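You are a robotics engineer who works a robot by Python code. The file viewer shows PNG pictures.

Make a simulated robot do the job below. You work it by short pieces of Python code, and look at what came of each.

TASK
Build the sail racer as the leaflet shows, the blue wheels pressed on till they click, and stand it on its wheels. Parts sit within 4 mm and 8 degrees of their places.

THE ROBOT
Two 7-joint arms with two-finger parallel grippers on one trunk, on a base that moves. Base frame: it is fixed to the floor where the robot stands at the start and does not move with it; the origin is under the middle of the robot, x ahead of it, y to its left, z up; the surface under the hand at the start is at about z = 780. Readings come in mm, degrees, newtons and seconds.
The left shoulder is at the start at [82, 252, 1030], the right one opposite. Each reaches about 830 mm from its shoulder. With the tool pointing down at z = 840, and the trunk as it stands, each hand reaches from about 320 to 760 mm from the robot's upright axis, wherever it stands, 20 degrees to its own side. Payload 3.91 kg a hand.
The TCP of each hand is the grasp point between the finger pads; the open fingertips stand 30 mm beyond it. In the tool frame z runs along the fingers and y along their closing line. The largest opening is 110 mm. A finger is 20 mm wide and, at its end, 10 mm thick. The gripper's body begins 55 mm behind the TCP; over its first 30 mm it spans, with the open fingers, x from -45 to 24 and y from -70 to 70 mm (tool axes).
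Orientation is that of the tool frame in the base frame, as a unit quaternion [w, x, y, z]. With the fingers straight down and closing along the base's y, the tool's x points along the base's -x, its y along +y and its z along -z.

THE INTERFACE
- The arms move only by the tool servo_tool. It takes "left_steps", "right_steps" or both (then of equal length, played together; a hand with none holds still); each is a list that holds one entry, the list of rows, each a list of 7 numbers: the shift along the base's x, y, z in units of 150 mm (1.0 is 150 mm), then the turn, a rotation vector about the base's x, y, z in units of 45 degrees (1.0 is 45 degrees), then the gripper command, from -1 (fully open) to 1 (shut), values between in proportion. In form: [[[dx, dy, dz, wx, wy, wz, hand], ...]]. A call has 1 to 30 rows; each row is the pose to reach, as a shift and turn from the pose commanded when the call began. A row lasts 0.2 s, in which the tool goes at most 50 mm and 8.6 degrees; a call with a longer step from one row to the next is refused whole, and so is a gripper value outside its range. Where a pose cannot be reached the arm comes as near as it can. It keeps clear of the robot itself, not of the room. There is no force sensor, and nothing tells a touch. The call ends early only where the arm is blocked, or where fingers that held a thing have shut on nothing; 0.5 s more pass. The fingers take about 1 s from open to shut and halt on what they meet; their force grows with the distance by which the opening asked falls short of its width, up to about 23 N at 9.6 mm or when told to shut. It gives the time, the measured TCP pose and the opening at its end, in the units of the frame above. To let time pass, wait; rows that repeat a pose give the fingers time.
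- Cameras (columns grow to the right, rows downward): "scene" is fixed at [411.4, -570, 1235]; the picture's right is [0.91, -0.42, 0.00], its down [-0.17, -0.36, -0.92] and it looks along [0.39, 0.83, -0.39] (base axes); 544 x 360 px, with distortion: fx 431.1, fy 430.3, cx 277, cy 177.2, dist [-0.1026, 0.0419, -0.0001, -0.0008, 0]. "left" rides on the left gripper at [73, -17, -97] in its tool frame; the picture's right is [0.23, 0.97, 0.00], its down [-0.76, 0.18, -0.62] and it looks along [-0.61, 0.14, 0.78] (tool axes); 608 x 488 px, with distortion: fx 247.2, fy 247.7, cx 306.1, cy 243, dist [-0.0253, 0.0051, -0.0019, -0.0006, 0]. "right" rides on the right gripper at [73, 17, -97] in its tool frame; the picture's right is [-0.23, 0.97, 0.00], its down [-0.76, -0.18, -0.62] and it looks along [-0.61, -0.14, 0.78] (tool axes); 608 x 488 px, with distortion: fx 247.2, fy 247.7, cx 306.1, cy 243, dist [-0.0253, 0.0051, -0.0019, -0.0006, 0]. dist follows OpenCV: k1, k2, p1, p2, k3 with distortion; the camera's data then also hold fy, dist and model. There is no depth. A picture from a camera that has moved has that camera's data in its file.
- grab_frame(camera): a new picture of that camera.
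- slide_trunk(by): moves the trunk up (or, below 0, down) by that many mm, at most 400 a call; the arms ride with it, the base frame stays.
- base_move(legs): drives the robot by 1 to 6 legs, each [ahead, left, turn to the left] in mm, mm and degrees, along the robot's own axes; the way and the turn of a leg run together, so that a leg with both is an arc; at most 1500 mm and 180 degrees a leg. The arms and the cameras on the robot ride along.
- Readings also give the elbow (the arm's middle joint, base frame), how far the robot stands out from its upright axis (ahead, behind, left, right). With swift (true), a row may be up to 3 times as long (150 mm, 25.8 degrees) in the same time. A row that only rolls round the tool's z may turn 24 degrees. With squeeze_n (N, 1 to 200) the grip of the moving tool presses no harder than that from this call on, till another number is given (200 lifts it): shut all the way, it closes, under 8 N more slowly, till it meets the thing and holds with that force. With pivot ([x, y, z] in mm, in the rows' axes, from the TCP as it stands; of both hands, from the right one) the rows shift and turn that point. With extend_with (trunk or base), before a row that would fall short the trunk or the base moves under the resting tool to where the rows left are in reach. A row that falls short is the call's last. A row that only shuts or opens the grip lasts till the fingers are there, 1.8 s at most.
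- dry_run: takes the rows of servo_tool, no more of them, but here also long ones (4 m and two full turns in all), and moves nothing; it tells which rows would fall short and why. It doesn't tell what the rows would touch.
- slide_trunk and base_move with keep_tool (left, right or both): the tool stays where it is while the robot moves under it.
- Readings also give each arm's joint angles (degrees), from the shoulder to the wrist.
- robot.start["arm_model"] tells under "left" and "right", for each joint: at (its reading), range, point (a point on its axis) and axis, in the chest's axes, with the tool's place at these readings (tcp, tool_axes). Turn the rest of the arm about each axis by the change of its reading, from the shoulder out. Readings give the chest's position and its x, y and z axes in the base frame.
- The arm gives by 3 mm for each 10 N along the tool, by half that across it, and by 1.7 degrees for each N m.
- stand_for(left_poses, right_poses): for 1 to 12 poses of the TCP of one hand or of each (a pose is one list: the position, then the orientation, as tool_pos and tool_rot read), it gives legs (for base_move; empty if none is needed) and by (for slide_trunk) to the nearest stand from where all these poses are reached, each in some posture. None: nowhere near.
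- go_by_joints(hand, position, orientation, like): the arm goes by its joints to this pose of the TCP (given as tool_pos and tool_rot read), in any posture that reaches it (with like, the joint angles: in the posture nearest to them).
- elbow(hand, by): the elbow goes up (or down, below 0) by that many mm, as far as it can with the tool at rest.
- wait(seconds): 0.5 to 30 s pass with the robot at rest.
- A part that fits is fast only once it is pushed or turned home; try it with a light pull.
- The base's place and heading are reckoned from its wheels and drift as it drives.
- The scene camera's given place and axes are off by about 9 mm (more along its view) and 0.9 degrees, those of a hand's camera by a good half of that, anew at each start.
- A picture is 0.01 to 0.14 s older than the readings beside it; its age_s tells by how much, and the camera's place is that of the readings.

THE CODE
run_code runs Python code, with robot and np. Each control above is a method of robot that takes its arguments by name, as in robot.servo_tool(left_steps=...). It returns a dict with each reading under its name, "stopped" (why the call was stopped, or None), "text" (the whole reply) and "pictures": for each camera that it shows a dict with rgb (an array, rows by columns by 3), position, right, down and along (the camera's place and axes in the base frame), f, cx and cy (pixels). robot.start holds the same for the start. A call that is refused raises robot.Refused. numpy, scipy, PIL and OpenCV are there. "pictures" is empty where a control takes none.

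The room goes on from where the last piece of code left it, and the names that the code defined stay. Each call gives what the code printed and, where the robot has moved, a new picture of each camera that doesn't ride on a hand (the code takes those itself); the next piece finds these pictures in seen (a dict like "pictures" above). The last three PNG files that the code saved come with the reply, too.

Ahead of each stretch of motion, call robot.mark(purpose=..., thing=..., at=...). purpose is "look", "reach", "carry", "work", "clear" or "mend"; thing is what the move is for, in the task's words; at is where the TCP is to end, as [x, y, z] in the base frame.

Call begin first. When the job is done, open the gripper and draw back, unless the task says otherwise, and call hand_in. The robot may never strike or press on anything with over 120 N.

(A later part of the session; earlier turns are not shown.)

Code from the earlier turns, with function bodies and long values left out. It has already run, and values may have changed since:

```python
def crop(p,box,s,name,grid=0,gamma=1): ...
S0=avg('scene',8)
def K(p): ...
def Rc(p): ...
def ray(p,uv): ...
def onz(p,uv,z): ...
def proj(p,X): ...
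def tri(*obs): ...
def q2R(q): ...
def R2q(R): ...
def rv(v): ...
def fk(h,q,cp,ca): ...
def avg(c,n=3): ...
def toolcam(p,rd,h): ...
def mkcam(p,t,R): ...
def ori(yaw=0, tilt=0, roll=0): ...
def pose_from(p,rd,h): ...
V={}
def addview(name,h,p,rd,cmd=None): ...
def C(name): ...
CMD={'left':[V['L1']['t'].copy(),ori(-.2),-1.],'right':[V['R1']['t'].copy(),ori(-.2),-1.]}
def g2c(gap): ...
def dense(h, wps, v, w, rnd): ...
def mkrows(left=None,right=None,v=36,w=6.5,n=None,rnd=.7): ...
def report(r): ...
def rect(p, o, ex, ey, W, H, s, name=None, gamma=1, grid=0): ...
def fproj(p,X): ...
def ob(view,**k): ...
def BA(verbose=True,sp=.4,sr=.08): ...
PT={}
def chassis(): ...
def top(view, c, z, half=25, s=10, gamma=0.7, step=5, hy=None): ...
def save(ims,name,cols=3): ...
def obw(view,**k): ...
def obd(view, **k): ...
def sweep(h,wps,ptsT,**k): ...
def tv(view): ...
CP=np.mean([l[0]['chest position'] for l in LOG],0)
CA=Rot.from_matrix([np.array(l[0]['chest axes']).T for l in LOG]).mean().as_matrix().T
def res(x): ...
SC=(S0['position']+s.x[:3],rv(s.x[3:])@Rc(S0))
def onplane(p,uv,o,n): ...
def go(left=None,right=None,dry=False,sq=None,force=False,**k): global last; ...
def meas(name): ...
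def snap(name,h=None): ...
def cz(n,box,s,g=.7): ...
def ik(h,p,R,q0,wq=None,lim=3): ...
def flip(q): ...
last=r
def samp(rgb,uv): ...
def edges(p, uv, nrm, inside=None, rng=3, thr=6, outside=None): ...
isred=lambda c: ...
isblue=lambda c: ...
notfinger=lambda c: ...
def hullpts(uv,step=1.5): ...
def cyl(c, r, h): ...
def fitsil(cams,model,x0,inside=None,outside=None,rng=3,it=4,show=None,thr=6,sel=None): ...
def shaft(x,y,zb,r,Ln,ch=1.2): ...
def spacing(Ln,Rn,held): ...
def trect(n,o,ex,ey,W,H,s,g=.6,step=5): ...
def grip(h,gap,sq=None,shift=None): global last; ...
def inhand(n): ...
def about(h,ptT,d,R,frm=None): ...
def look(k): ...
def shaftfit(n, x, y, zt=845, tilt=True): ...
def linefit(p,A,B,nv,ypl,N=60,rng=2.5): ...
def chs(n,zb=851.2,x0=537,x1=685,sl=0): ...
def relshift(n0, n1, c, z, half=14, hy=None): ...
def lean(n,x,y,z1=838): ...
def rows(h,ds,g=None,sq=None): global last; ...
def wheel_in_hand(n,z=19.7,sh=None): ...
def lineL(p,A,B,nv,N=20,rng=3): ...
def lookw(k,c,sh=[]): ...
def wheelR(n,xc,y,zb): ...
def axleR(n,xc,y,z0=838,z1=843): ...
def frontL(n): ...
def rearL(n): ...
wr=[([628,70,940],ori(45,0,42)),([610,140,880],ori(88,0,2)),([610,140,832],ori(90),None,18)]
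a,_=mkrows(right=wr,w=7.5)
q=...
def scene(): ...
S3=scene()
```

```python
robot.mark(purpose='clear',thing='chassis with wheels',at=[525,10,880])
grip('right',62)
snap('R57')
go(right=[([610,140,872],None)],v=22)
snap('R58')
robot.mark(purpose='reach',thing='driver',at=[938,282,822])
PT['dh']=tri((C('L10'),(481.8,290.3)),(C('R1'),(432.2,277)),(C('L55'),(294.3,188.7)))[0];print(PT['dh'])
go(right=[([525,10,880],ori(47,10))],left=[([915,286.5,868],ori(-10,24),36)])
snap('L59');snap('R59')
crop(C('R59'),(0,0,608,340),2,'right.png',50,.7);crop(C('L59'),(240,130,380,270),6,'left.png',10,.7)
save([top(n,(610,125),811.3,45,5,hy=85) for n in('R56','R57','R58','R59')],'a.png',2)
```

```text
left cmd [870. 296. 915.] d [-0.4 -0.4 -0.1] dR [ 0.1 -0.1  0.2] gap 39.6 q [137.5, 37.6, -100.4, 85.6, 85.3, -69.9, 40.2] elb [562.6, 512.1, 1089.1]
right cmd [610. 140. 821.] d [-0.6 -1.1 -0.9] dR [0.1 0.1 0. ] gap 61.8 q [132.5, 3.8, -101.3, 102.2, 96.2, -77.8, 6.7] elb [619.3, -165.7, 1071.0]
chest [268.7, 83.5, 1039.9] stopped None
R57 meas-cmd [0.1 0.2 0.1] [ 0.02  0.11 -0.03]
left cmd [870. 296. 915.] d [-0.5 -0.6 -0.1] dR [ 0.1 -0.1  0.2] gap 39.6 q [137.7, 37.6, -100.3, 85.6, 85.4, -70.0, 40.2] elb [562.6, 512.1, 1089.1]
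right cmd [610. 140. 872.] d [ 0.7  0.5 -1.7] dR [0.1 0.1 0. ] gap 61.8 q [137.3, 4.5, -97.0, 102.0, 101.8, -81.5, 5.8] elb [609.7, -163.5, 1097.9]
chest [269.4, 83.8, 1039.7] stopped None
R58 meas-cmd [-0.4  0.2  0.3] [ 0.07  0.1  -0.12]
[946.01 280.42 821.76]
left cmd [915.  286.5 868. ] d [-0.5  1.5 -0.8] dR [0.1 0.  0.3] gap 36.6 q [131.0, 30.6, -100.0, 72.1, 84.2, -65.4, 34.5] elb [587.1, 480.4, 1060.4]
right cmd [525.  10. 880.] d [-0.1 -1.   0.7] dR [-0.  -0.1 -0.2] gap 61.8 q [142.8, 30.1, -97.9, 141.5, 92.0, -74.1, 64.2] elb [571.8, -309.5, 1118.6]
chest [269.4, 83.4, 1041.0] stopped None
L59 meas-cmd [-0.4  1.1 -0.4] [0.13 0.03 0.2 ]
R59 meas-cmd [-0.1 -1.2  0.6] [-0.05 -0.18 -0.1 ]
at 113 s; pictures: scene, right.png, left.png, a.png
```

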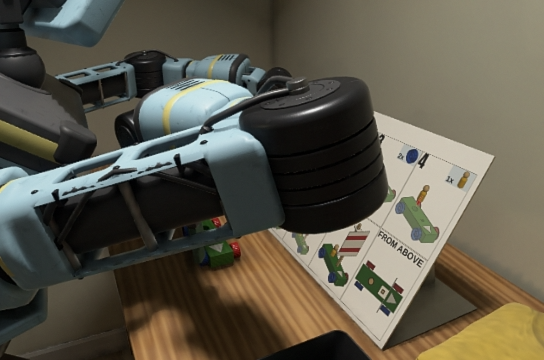

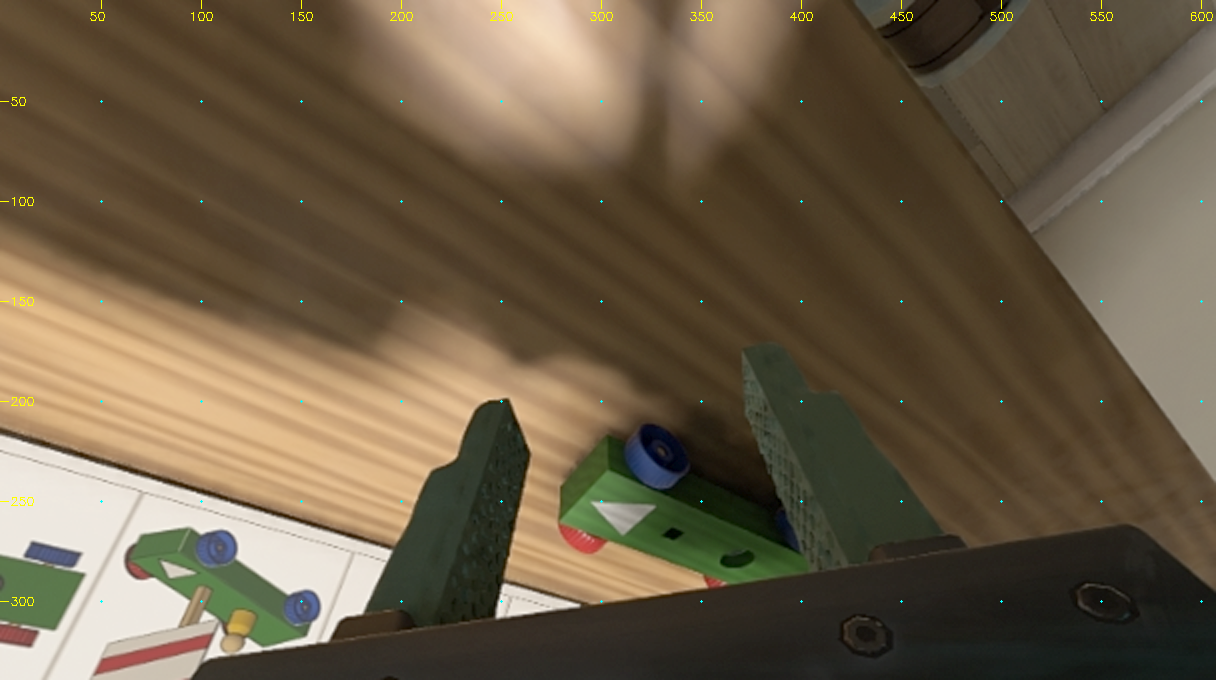

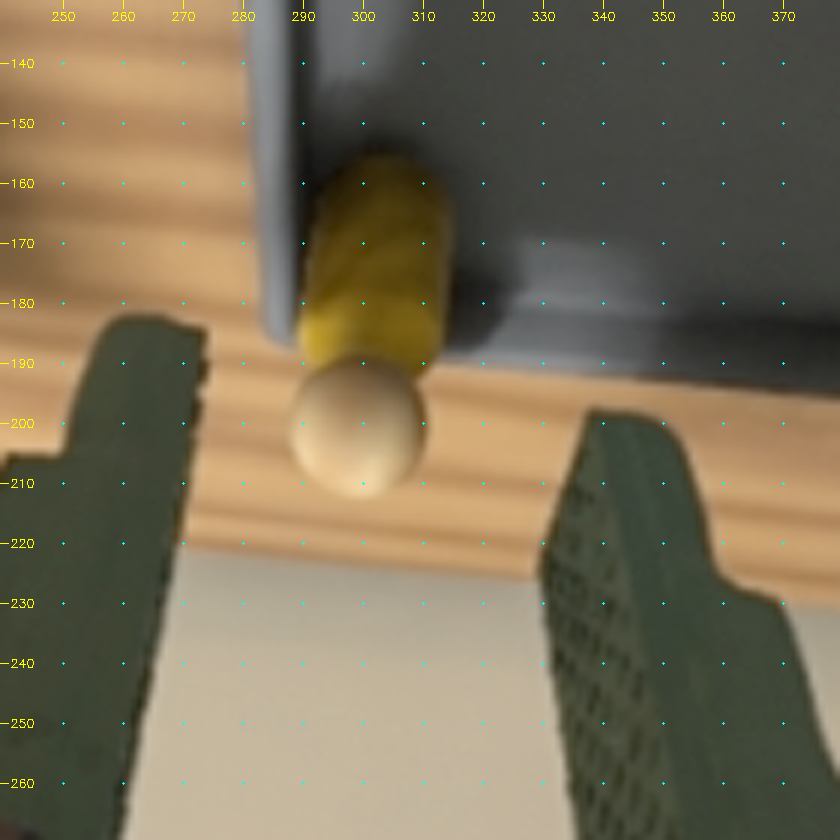

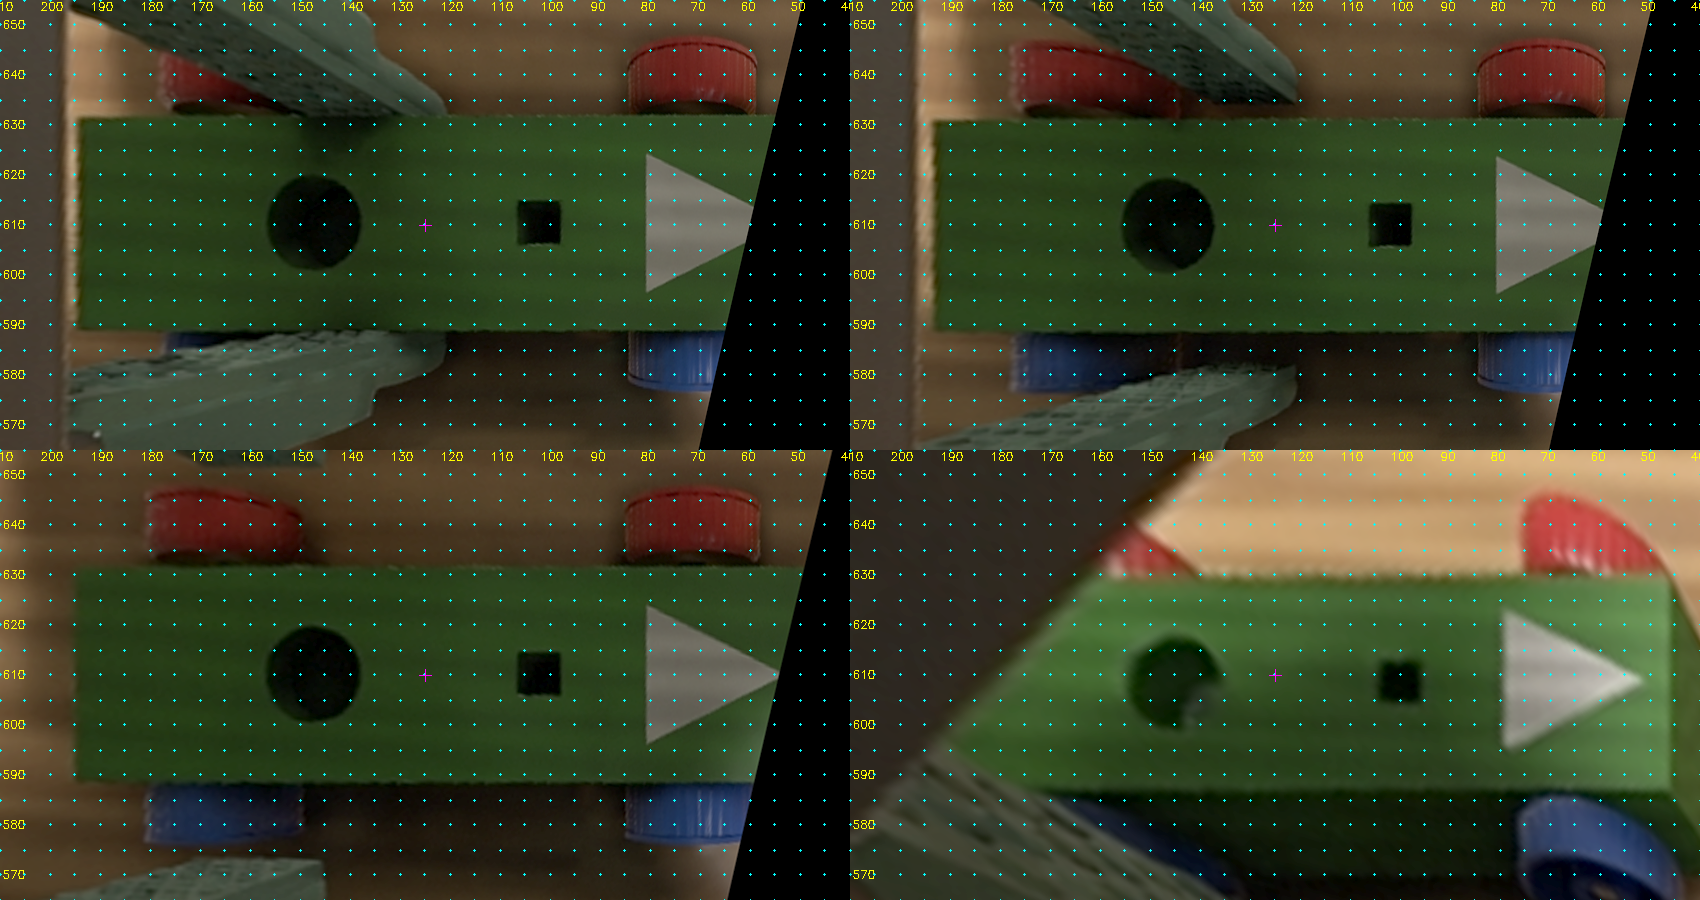

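```python
from numpy.random import default_rng
ii=np.arange(1500)+.5;ph=np.arccos(1-2*ii/1500);th=np.pi*(1+5**.5)*ii;SPH=np.c_[np.cos(th)*np.sin(ph),np.sin(th)*np.sin(ph),np.cos(ph)]
sh=[]
hd=fitsil([C('L55'),C('L59')],lambda x:x[:3]+x[3]*SPH,[946,280.5,821.5,8.5],show=sh);print(hd)
print(tri((C('L10'),(481.8,290.3)),(C('R1'),(432.2,277)),(C('L55'),(294.3,188.7)),(C('L59'),(299,200.7))))
isy=lambda c:(c[...,0]>1.9*c[...,2]+3)
for n in('L55','L59'):
    print(fitsil([C(n)],lambda x:cyl(np.r_[x[:2],809],x[2],25.8),[946,280.5,8.9],show=sh,thr=3,sel=lambda p,P,n_:n_[:,1]<.3))
save(sh,'a.png',4)
d=np.array([np.cos(np.radians(-3)),np.sin(np.radians(-3)),0]);e=np.cross([0,0,1],d)
save([trect(n,np.array([946,280.5,840])+25*e,-e,[0,0,-1],50,70,10) for n in('L55','L59')],'b.png')
```

```text
(array([940.69, 282.06, 826.  ,   7.97]), [33, 50], np.float64(0.2))
(array([946.29, 280.7 , 821.66]), [0.8, 0.2, 0.4, 0.9])
(array([949.46, 280.8 ,   8.92]), [42], np.float64(0.21))
(array([946.57, 281.06,   9.75]), [49], np.float64(0.21))
at 113 s; pictures: a.png, b.png
```

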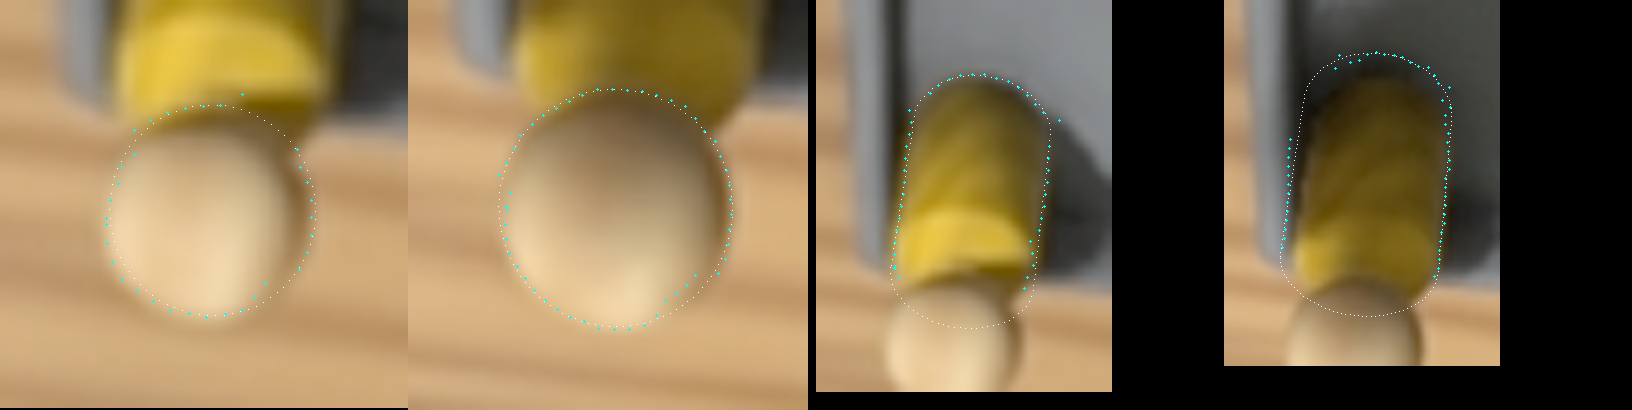

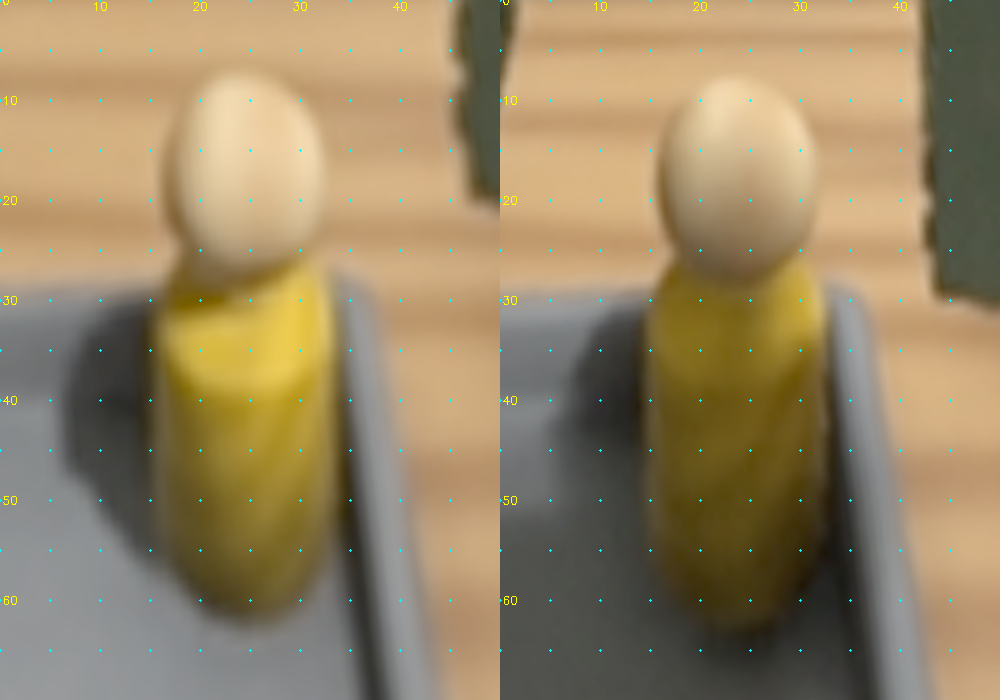

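```python
go(left=[([936,282.8,842],None),([941,282,828.5],None,30,10)],v=20)
snap('L60')
grip('left',0,sq=15)
snap('L61')
save([cz(n,(255,150,355,260),6) for n in('L60','L61')],'a.png')
print(fitsil([C('L60')],lambda x:np.r_[x[:2],821]+x[2]*SPH,[946,281,8.2]),V['L60']['t'])
```

```text
left cmd [941.  282.  828.5] d [ 0.3 -1.   0.7] dR [0.1 0.1 0.2] gap 30.5 q [126.8, 25.2, -101.2, 61.4, 85.3, -61.3, 29.6] elb [600.9, 450.1, 1043.3]
right cmd [525.  10. 880.] d [-0.3 -1.   0.5] dR [-0.2 -0.1  0.1] gap 61.8 q [143.4, 29.9, -98.8, 141.5, 92.1, -73.4, 64.1] elb [570.3, -312.5, 1126.9]
chest [268.5, 83.0, 1040.4] stopped None
L60 meas-cmd [ 0.2 -0.   0. ] [0.17 0.16 0.14]
left cmd [941.  282.  828.5] d [ 0.3 -1.   0.7] dR [0.1 0.1 0.2] gap 16.7 q [126.8, 25.2, -101.1, 61.4, 85.3, -61.2, 29.6] elb [600.9, 450.1, 1043.3]
right cmd [525.  10. 880.] d [-0.2 -1.   0.6] dR [-0.2 -0.1  0.1] gap 61.8 q [143.4, 30.0, -98.8, 141.5, 92.1, -73.4, 64.1] elb [570.3, -312.5, 1126.9]
chest [268.5, 83.0, 1040.4] stopped None
L61 meas-cmd [ 0.3 -0.2  0.2] [0.11 0.12 0.14]
(array([946.1 , 281.45,   8.19]), [64], np.float64(0.1)) [941.19 281.97 828.53]
at 116 s; pictures: scene, a.png
```

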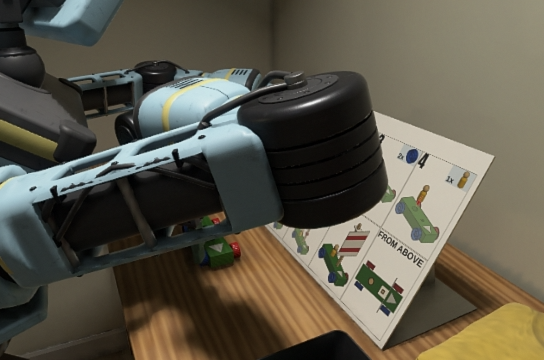

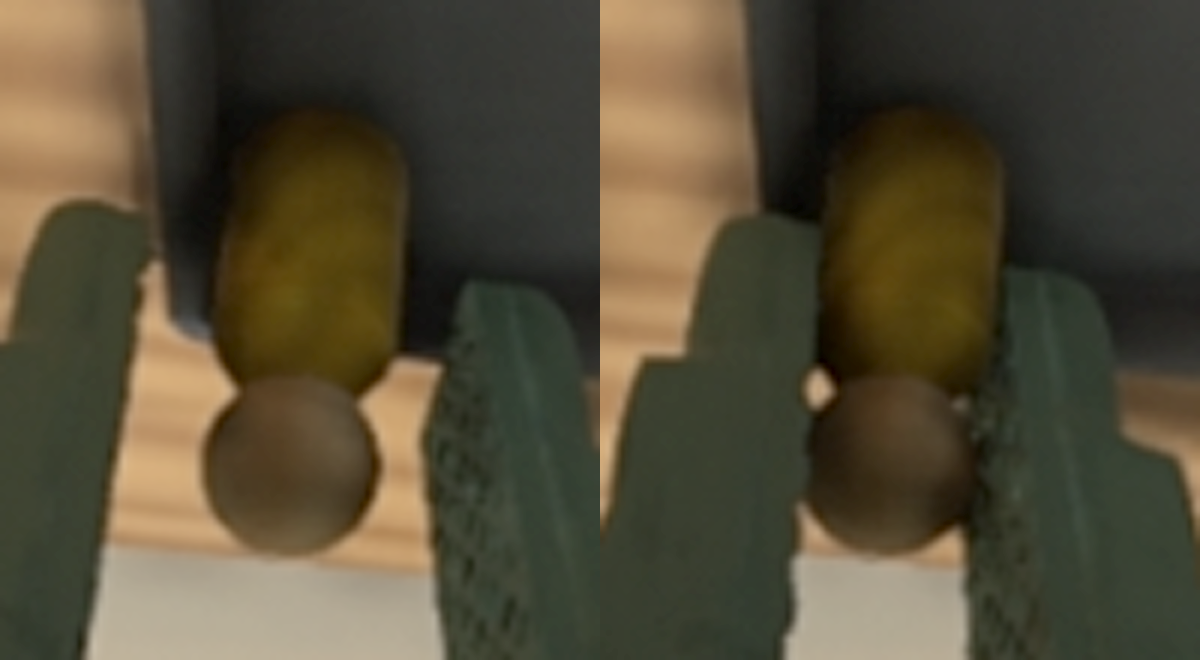

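```python
v=V['L61'];Db=v['R'].T@(np.array([946.2,281.2,783.2])-v['t']);Dax=v['R'].T@np.array([0,0,1.]);print(Db,Dax)
robot.mark(purpose='carry',thing='driver',at=[606.5,151.5,843.5])
go(left=[([936,283,868],None),([730,280,895],ori(-25,24)),([606.3,151.4,885],ori(-45,24)),([606.3,151.4,864],None,None,14)])
snap('L62');snap('R62')
save([cz('L62',(255,120,355,260),6,.6),cz('R62',(330,240,410,300),8,.6)],'a.png')
save([top('L62',(610,125),810.2,35,8,hy=70)],'b.png')
```

```text
[13.93  0.19 43.62] [-0.4   0.   -0.91]
left cmd [606.3 151.4 864. ] d [-1.5 -1.5 -1. ] dR [-0.   0.2  0.3] gap 16.7 q [136.0, 36.7, -100.4, 136.3, 73.7, -67.5, 59.7] elb [565.4, 509.8, 1084.8]
right cmd [525.  10. 880.] d [-0.6 -1.   0.6] dR [-0.2 -0.1  0.1] gap 61.8 q [143.4, 29.9, -98.7, 141.5, 92.2, -73.4, 64.2] elb [570.3, -312.5, 1126.9]
chest [268.5, 83.0, 1040.3] stopped None
L62 meas-cmd [-0.6 -1.6  0. ] [-0.05  0.18  0.27]
R62 meas-cmd [-0.3 -1.1  0.1] [-0.14 -0.07  0.02]
at 119 s; pictures: scene, a.png, b.png
```

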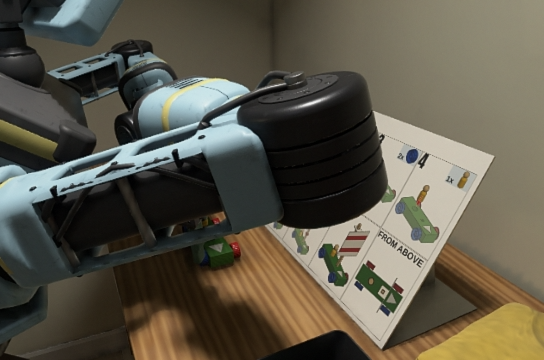

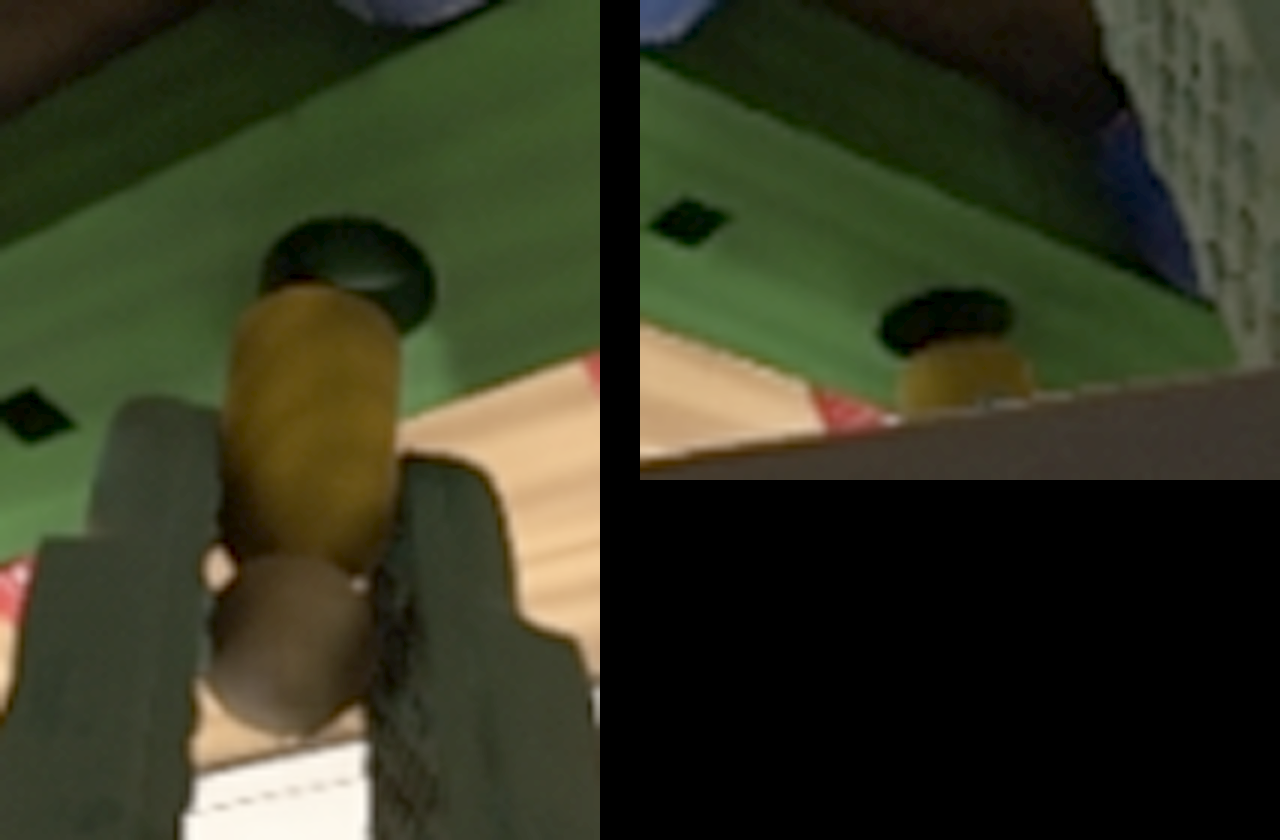

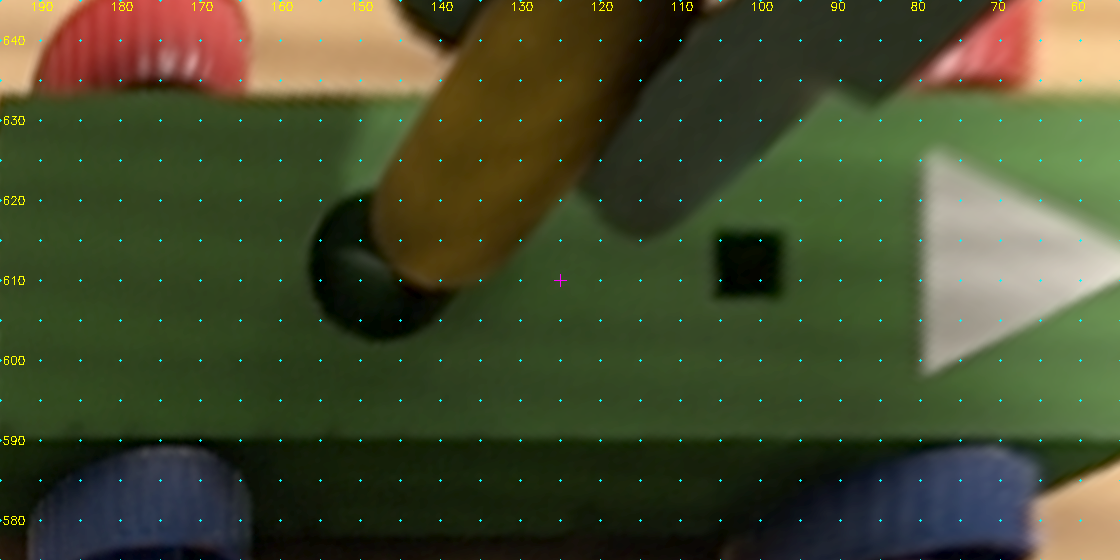

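```python
def lateral(n,c,z0,z1,r,rng=3.5):
    # centre of a vertical round rod across the view: returns point and lateral unit vector
    p=C(n);d=np.r_[np.array(c[:2])-p['position'][:2],0];d/=np.linalg.norm(d);e=np.cross([0,0,1],d);o=[]
    for sg in(-1,1):
        X_=np.linspace(np.r_[c[:2],z0]+sg*r*e,np.r_[c[:2],z1]+sg*r*e,14);P_=fproj(p,X_);t_=P_[-1]-P_[0];t_/=np.linalg.norm(t_);n_=np.tile([t_[1],-t_[0]],(14,1))
        ee,ok=edges(p,P_,n_,rng=rng,thr=3)
        o.append(np.median([(onplane(p,u,np.r_[c[:2],0],d)-np.r_[c[:2],0])@e for u in ee[ok]]))
    return np.r_[c[:2],0]+np.mean(o)*e,e,round(o[1]-o[0],2)
def drv(k):
    L_,R_='L%d'%k,'R%d'%k;v=V[L_];b=v['t']+v['R']@Db;sh=[]
    hl=fitsil([C(L_)],lambda x:cyl(np.r_[x[:2],810.2],9.4,0),[611.8,147.1],show=sh,sel=lambda p,P,n:n[:,1]<-.1,thr=3)[0]
    hr=fitsil([C(R_)],lambda x:cyl(np.r_[x[:2],810.2],9.4,0),[609.3,146.5],show=sh,sel=lambda p,P,n:n[:,1]<.1,thr=3)[0]
    pl,el,wl_=lateral(L_,b,b[2]+5,b[2]+13,8.65);pr,er,wr_=lateral(R_,b,b[2]+3.5,b[2]+6.5,8.65)
    a=[(hl-pl[:2])@el[:2],(hr-pr[:2])@er[:2]]
    print('bottom',b,'hole L',hl,'-> need',hl-b[:2],'| two-view need',np.linalg.solve([el[:2],er[:2]],a),wl_,wr_,hr,pr)
    save(sh+[cz(L_,(255,130,355,230),5,.6),cz(R_,(345,255,395,295),10,.6)],'a.png',2)
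drv(62)
```

```text
bottom [609.21 146.42 818.49] hole L [611.69 147.14] -> need [2.48 0.72] | two-view need [1.93 1.57] 17.45 19.07 [609.63 146.48] [609.01 146.57   0.  ]
at 119 s; pictures: a.png
```

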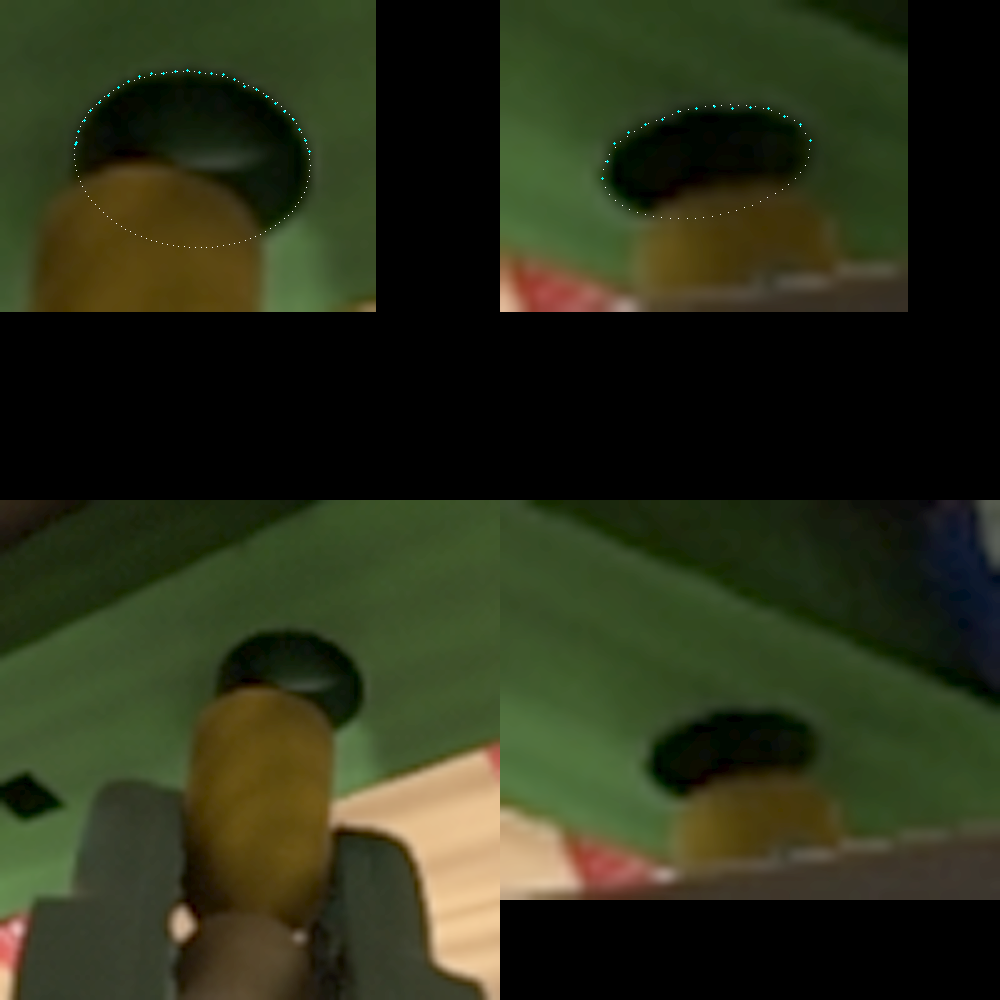

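```python
rows('left',[[1.0,.3,-3.3],[1.6,.5,-6.5]])
snap('L63');snap('R63');drv(63)
```

```text
left cmd [607.9 151.9 857.5] d [-1.3 -1.5 -0.4] dR [-0.   0.2  0.3] gap 16.7 q [135.3, 36.9, -100.9, 136.1, 72.7, -67.2, 59.4] elb [564.0, 510.5, 1078.9]
right cmd [525.  10. 880.] d [-0.6 -1.   0.9] dR [-0.2 -0.1  0.1] gap 61.8 q [143.4, 29.9, -98.7, 141.5, 92.2, -73.4, 64.2] elb [573.7, -310.8, 1124.8]
chest [268.5, 83.0, 1040.3] stopped None
L63 meas-cmd [-0.6 -0.9  0.3] [-0.05  0.18  0.28]
R63 meas-cmd [-0.3 -1.1  0.3] [-0.14 -0.08  0.02]
bottom [610.87 147.62 812.25] hole L [610.31 147.38] -> need [-0.56 -0.25] | two-view need [-0.36  0.12] 17.3 18.15 [609.04 146.04] [610.79 147.68   0.  ]
at 120 s; pictures: scene, a.png
```

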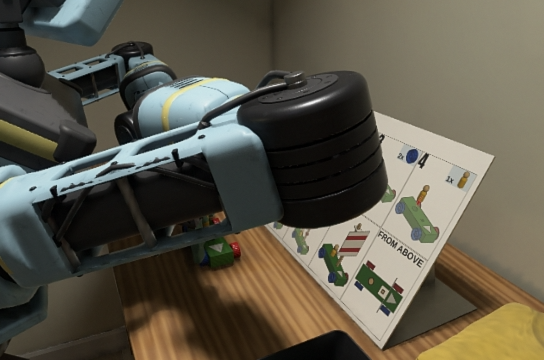

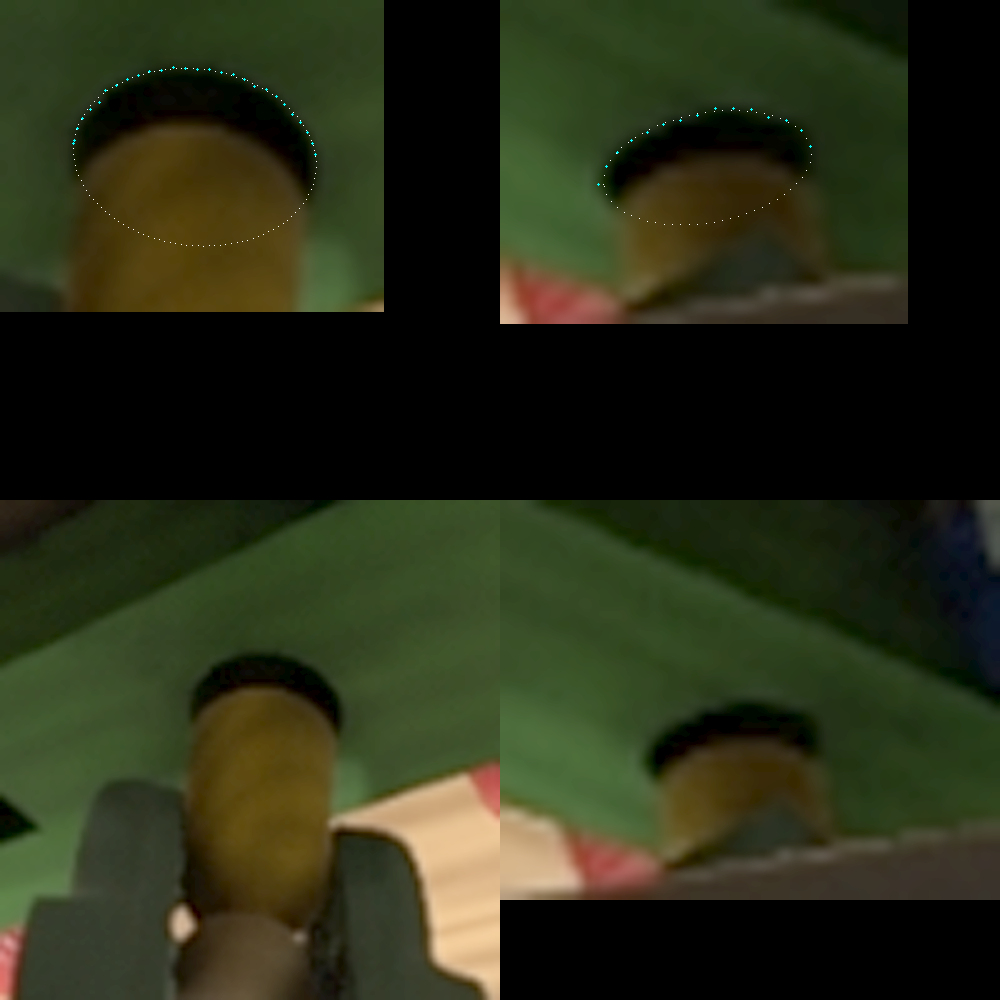

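```python
rows('left',[[-.4,-.1,-3],[-.4,-.1,-7],[-.4,-.1,-11],[-.4,-.1,-14.3]])
snap('L64');snap('R64');v=V['L64'];print(v['t']+v['R']@Db)
save([cz('L64',(255,140,355,260),6,.6),cz('R64',(330,240,410,300),8,.6)],'a.png')
```

```text
left cmd [607.5 151.8 843.2] d [-1.8 -0.4  2.2] dR [-0.   0.2  0.3] gap 16.7 q [133.5, 36.8, -102.0, 136.0, 69.9, -66.8, 60.0] elb [571.2, 512.5, 1070.0]
right cmd [525.  10. 880.] d [-0.6 -1.   1. ] dR [-0.2 -0.1  0.1] gap 61.8 q [143.4, 29.9, -98.7, 141.5, 92.2, -73.4, 64.2] elb [573.7, -310.8, 1124.8]
chest [268.4, 83.0, 1040.4] stopped None
L64 meas-cmd [-0.3 -0.   1.8] [-0.04  0.19  0.34]
R64 meas-cmd [-0.3 -1.1  0.3] [-0.14 -0.08  0.02]
[610.75 148.34 799.44]
at 121 s; pictures: scene, a.png
```

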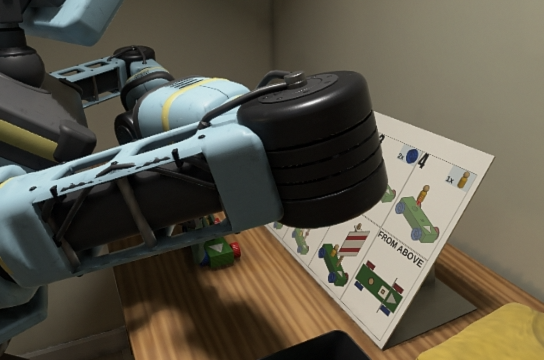

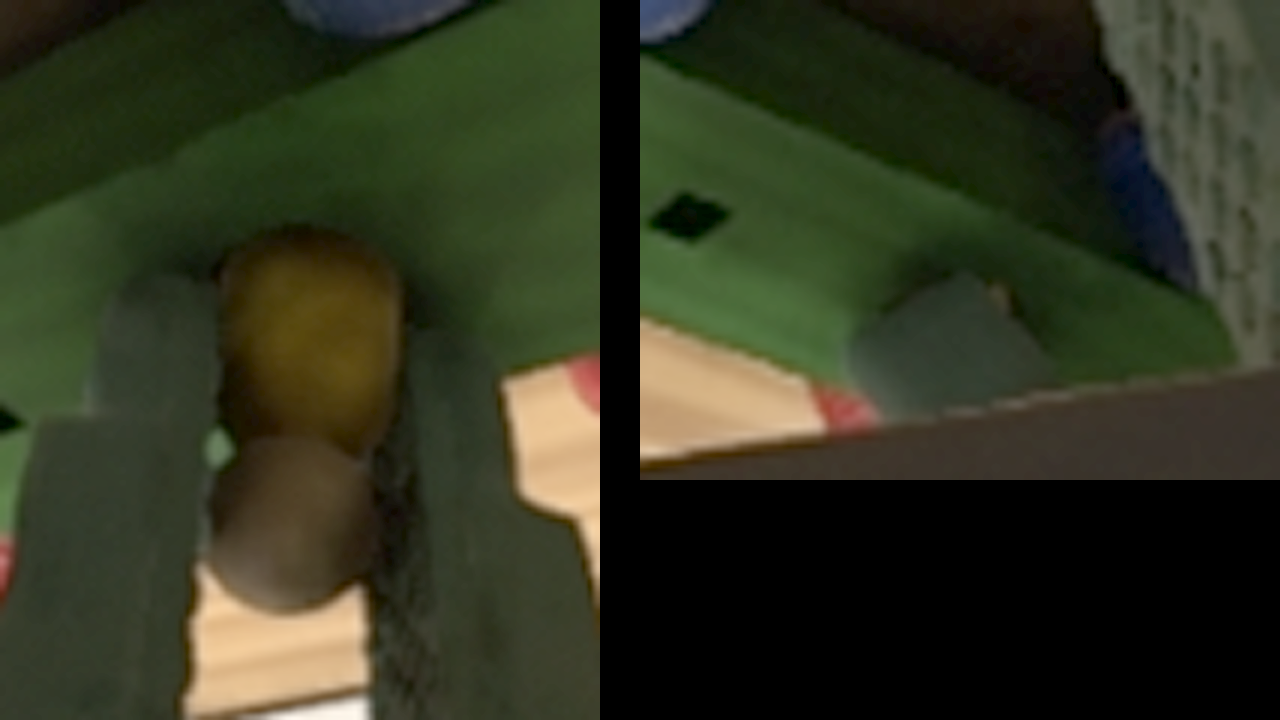

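```python
robot.mark(purpose='clear',thing='driver',at=[600,160,895])
grip('left',30)
snap('L65')
print('head',[fitsil([tv(n)],lambda x:np.r_[x[:2],9]+x[2]*SPH,[-1.3,0,8.2])[0] for n in('L61','L64','L65')])
crop(C('L2'),(465,180,585,285),9,'a.png',10,.6);crop(C('L34'),(405,235,505,330),10,'b.png',10,.6);crop(C('L3'),(510,200,608,295),10,'c.png',10,.6)
```

```text
left cmd [607.5 151.8 843.2] d [-1.1 -0.6 -0.9] dR [-0.   0.3 -0.1] gap 29.7 q [133.3, 36.9, -102.1, 136.0, 69.8, -66.6, 59.3] elb [567.7, 510.9, 1069.5]
right cmd [525.  10. 880.] d [-0.6 -1.   0.9] dR [-0.2 -0.1  0.1] gap 61.8 q [143.4, 29.9, -98.7, 141.5, 92.2, -73.4, 64.2] elb [573.7, -310.8, 1124.8]
chest [268.5, 83.0, 1040.3] stopped None
L65 meas-cmd [-0.4 -0.1 -0.2] [-0.04  0.21 -0.19]
head [array([-1.57,  0.16,  8.22]), array([-1.58, -0.04,  8.13]), array([-2.97,  0.08,  8.26])]
at 122 s; pictures: scene, a.png, b.png, c.png
```

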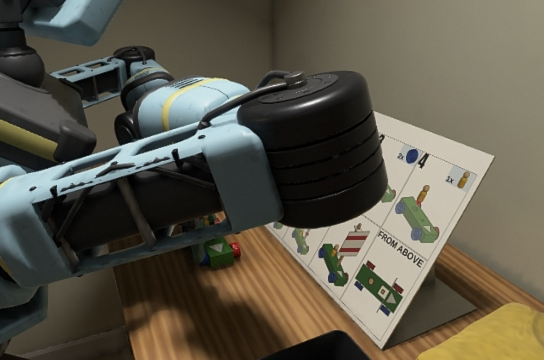

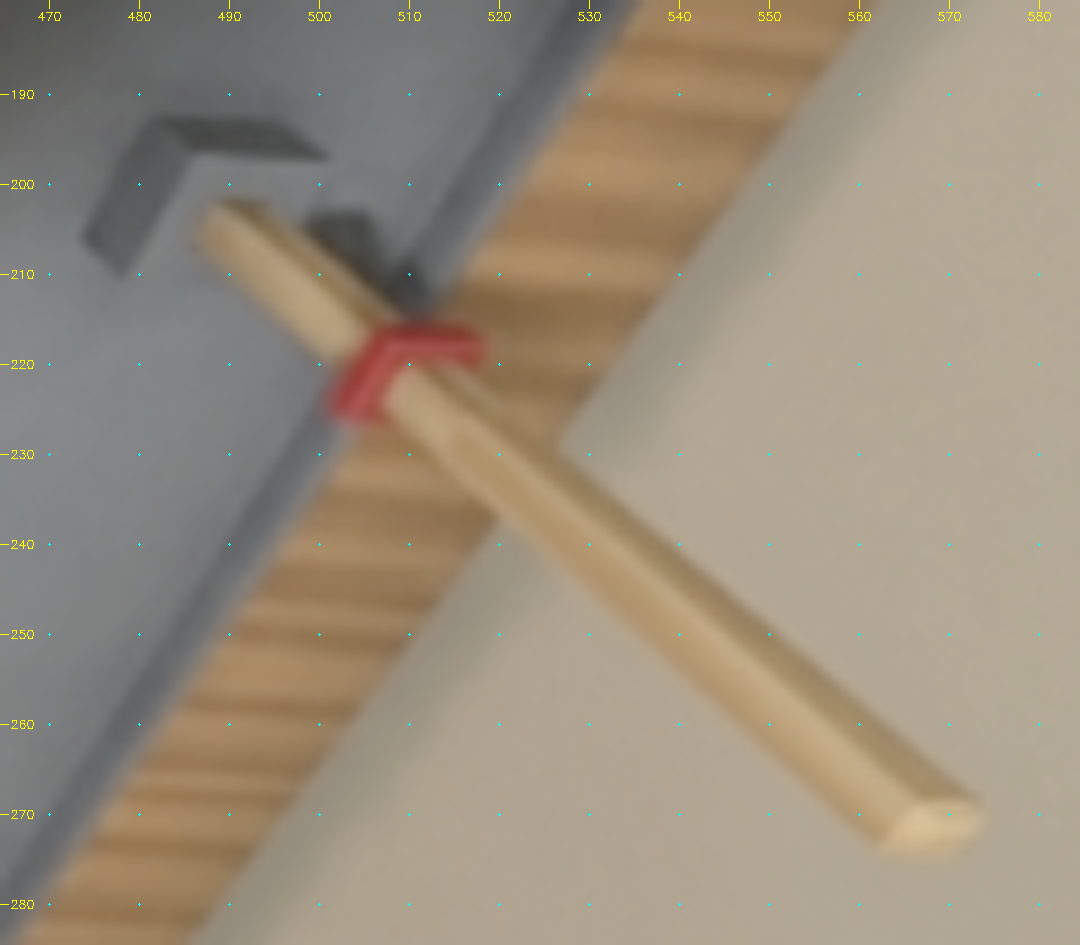

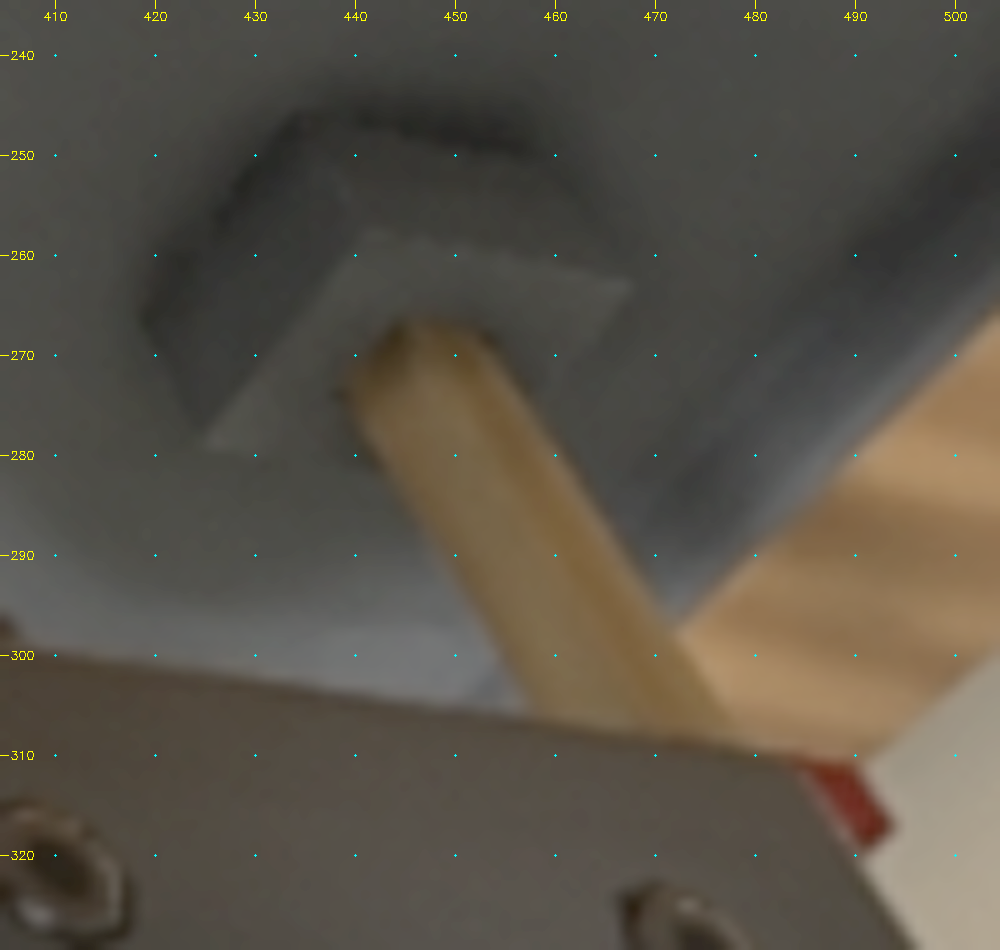

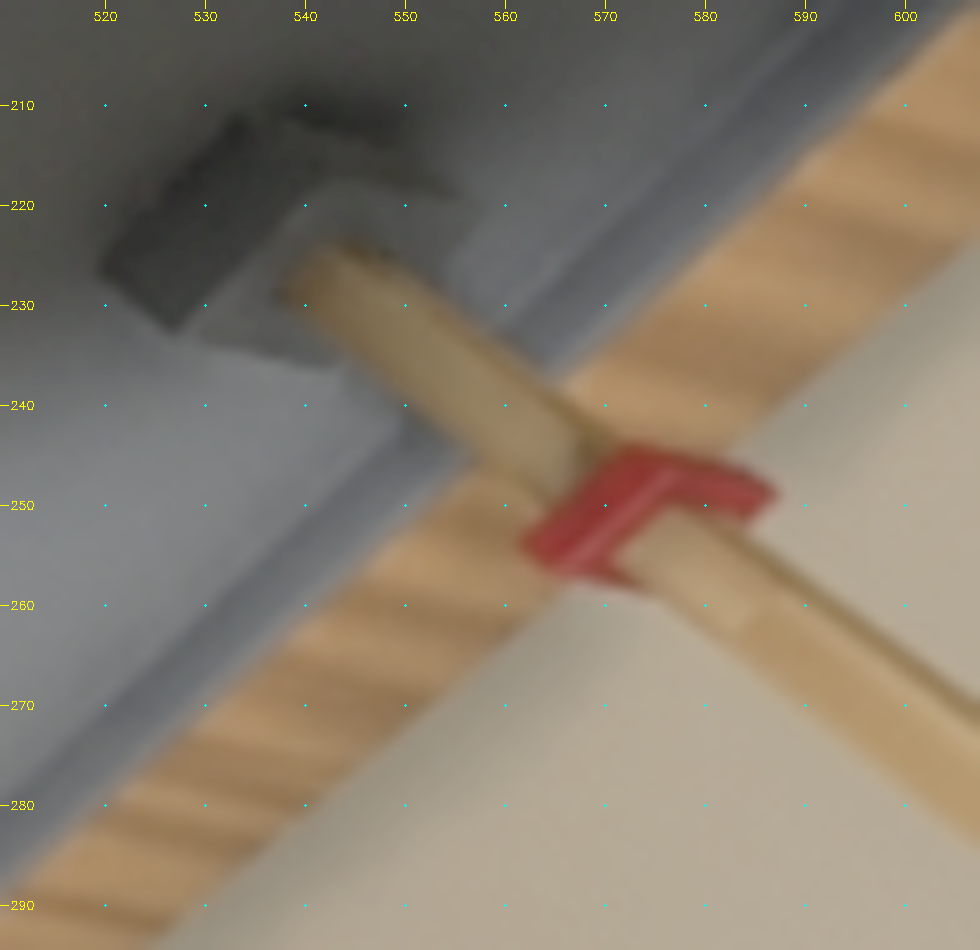

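```python
h1=tri((C('L2'),(485.8,196.3)),(C('L34'),(441,257.5)),(C('L3'),(542,217)));h2=tri((C('L2'),(501.5,197.3)),(C('L34'),(468,263)),(C('L3'),(557,219.5)));h3=tri((C('L2'),(478,210.5)),(C('L34'),(424.7,279)),(C('L3'),(527.3,233.3)))
print(h1,h2,h3);mc=(h2[0]+h3[0])/2;print(mc)
def onvert(p,uv,c):
    o,d=ray(p,uv);t=((np.array(c[:2])-o[:2])@d[:2])/(d[:2]@d[:2]);return o+t*d
print('top',onvert(C('L2'),(568.5,272),mc),onvert(mkcam(S0,*SC),(183.7,98.7),mc),'collar',onvert(C('L2'),(510.5,222.3),mc),onvert(C('L3'),(576,252.8),mc))
print('collar corners',tri((C('L2'),(508.3,217.5)),(C('L3'),(576,246.3))),tri((C('L2'),(518.7,218.3)),(C('L3'),(587.5,248.7))),tri((C('L2'),(502.5,226.3)),(C('L3'),(564.7,256.8))))
save([cz('L11',(395,5,535,150),5,.6),cz('L4',(400,232,510,312),7,.6),cz('L43',(500,170,608,295),6,.6),cz('L10',(535,25,608,145),6,.6)],'a.png',2)
```

```text
(array([706.69, 647.04, 798.09]), [0.6, 0.4, 0.3]) (array([707.69, 674.31, 795.54]), [0.1, 1.2, 1.3]) (array([730.75, 645.76, 799.82]), [0.6, 0.5, 0.3])
[719.22 660.03 797.68]
top [718.96 660.19 946.4 ] [719.68 659.92 948.42] collar [719.38 659.94 848.22] [719.36 659.99 847.73]
collar corners (array([712.6 , 653.85, 846.46]), [0.2, 0.2]) (array([712.29, 668.26, 847.54]), [0.4, 0.4]) (array([727.2 , 653.13, 847.26]), [0.0, 0.0])
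at 122 s; pictures: a.png
```

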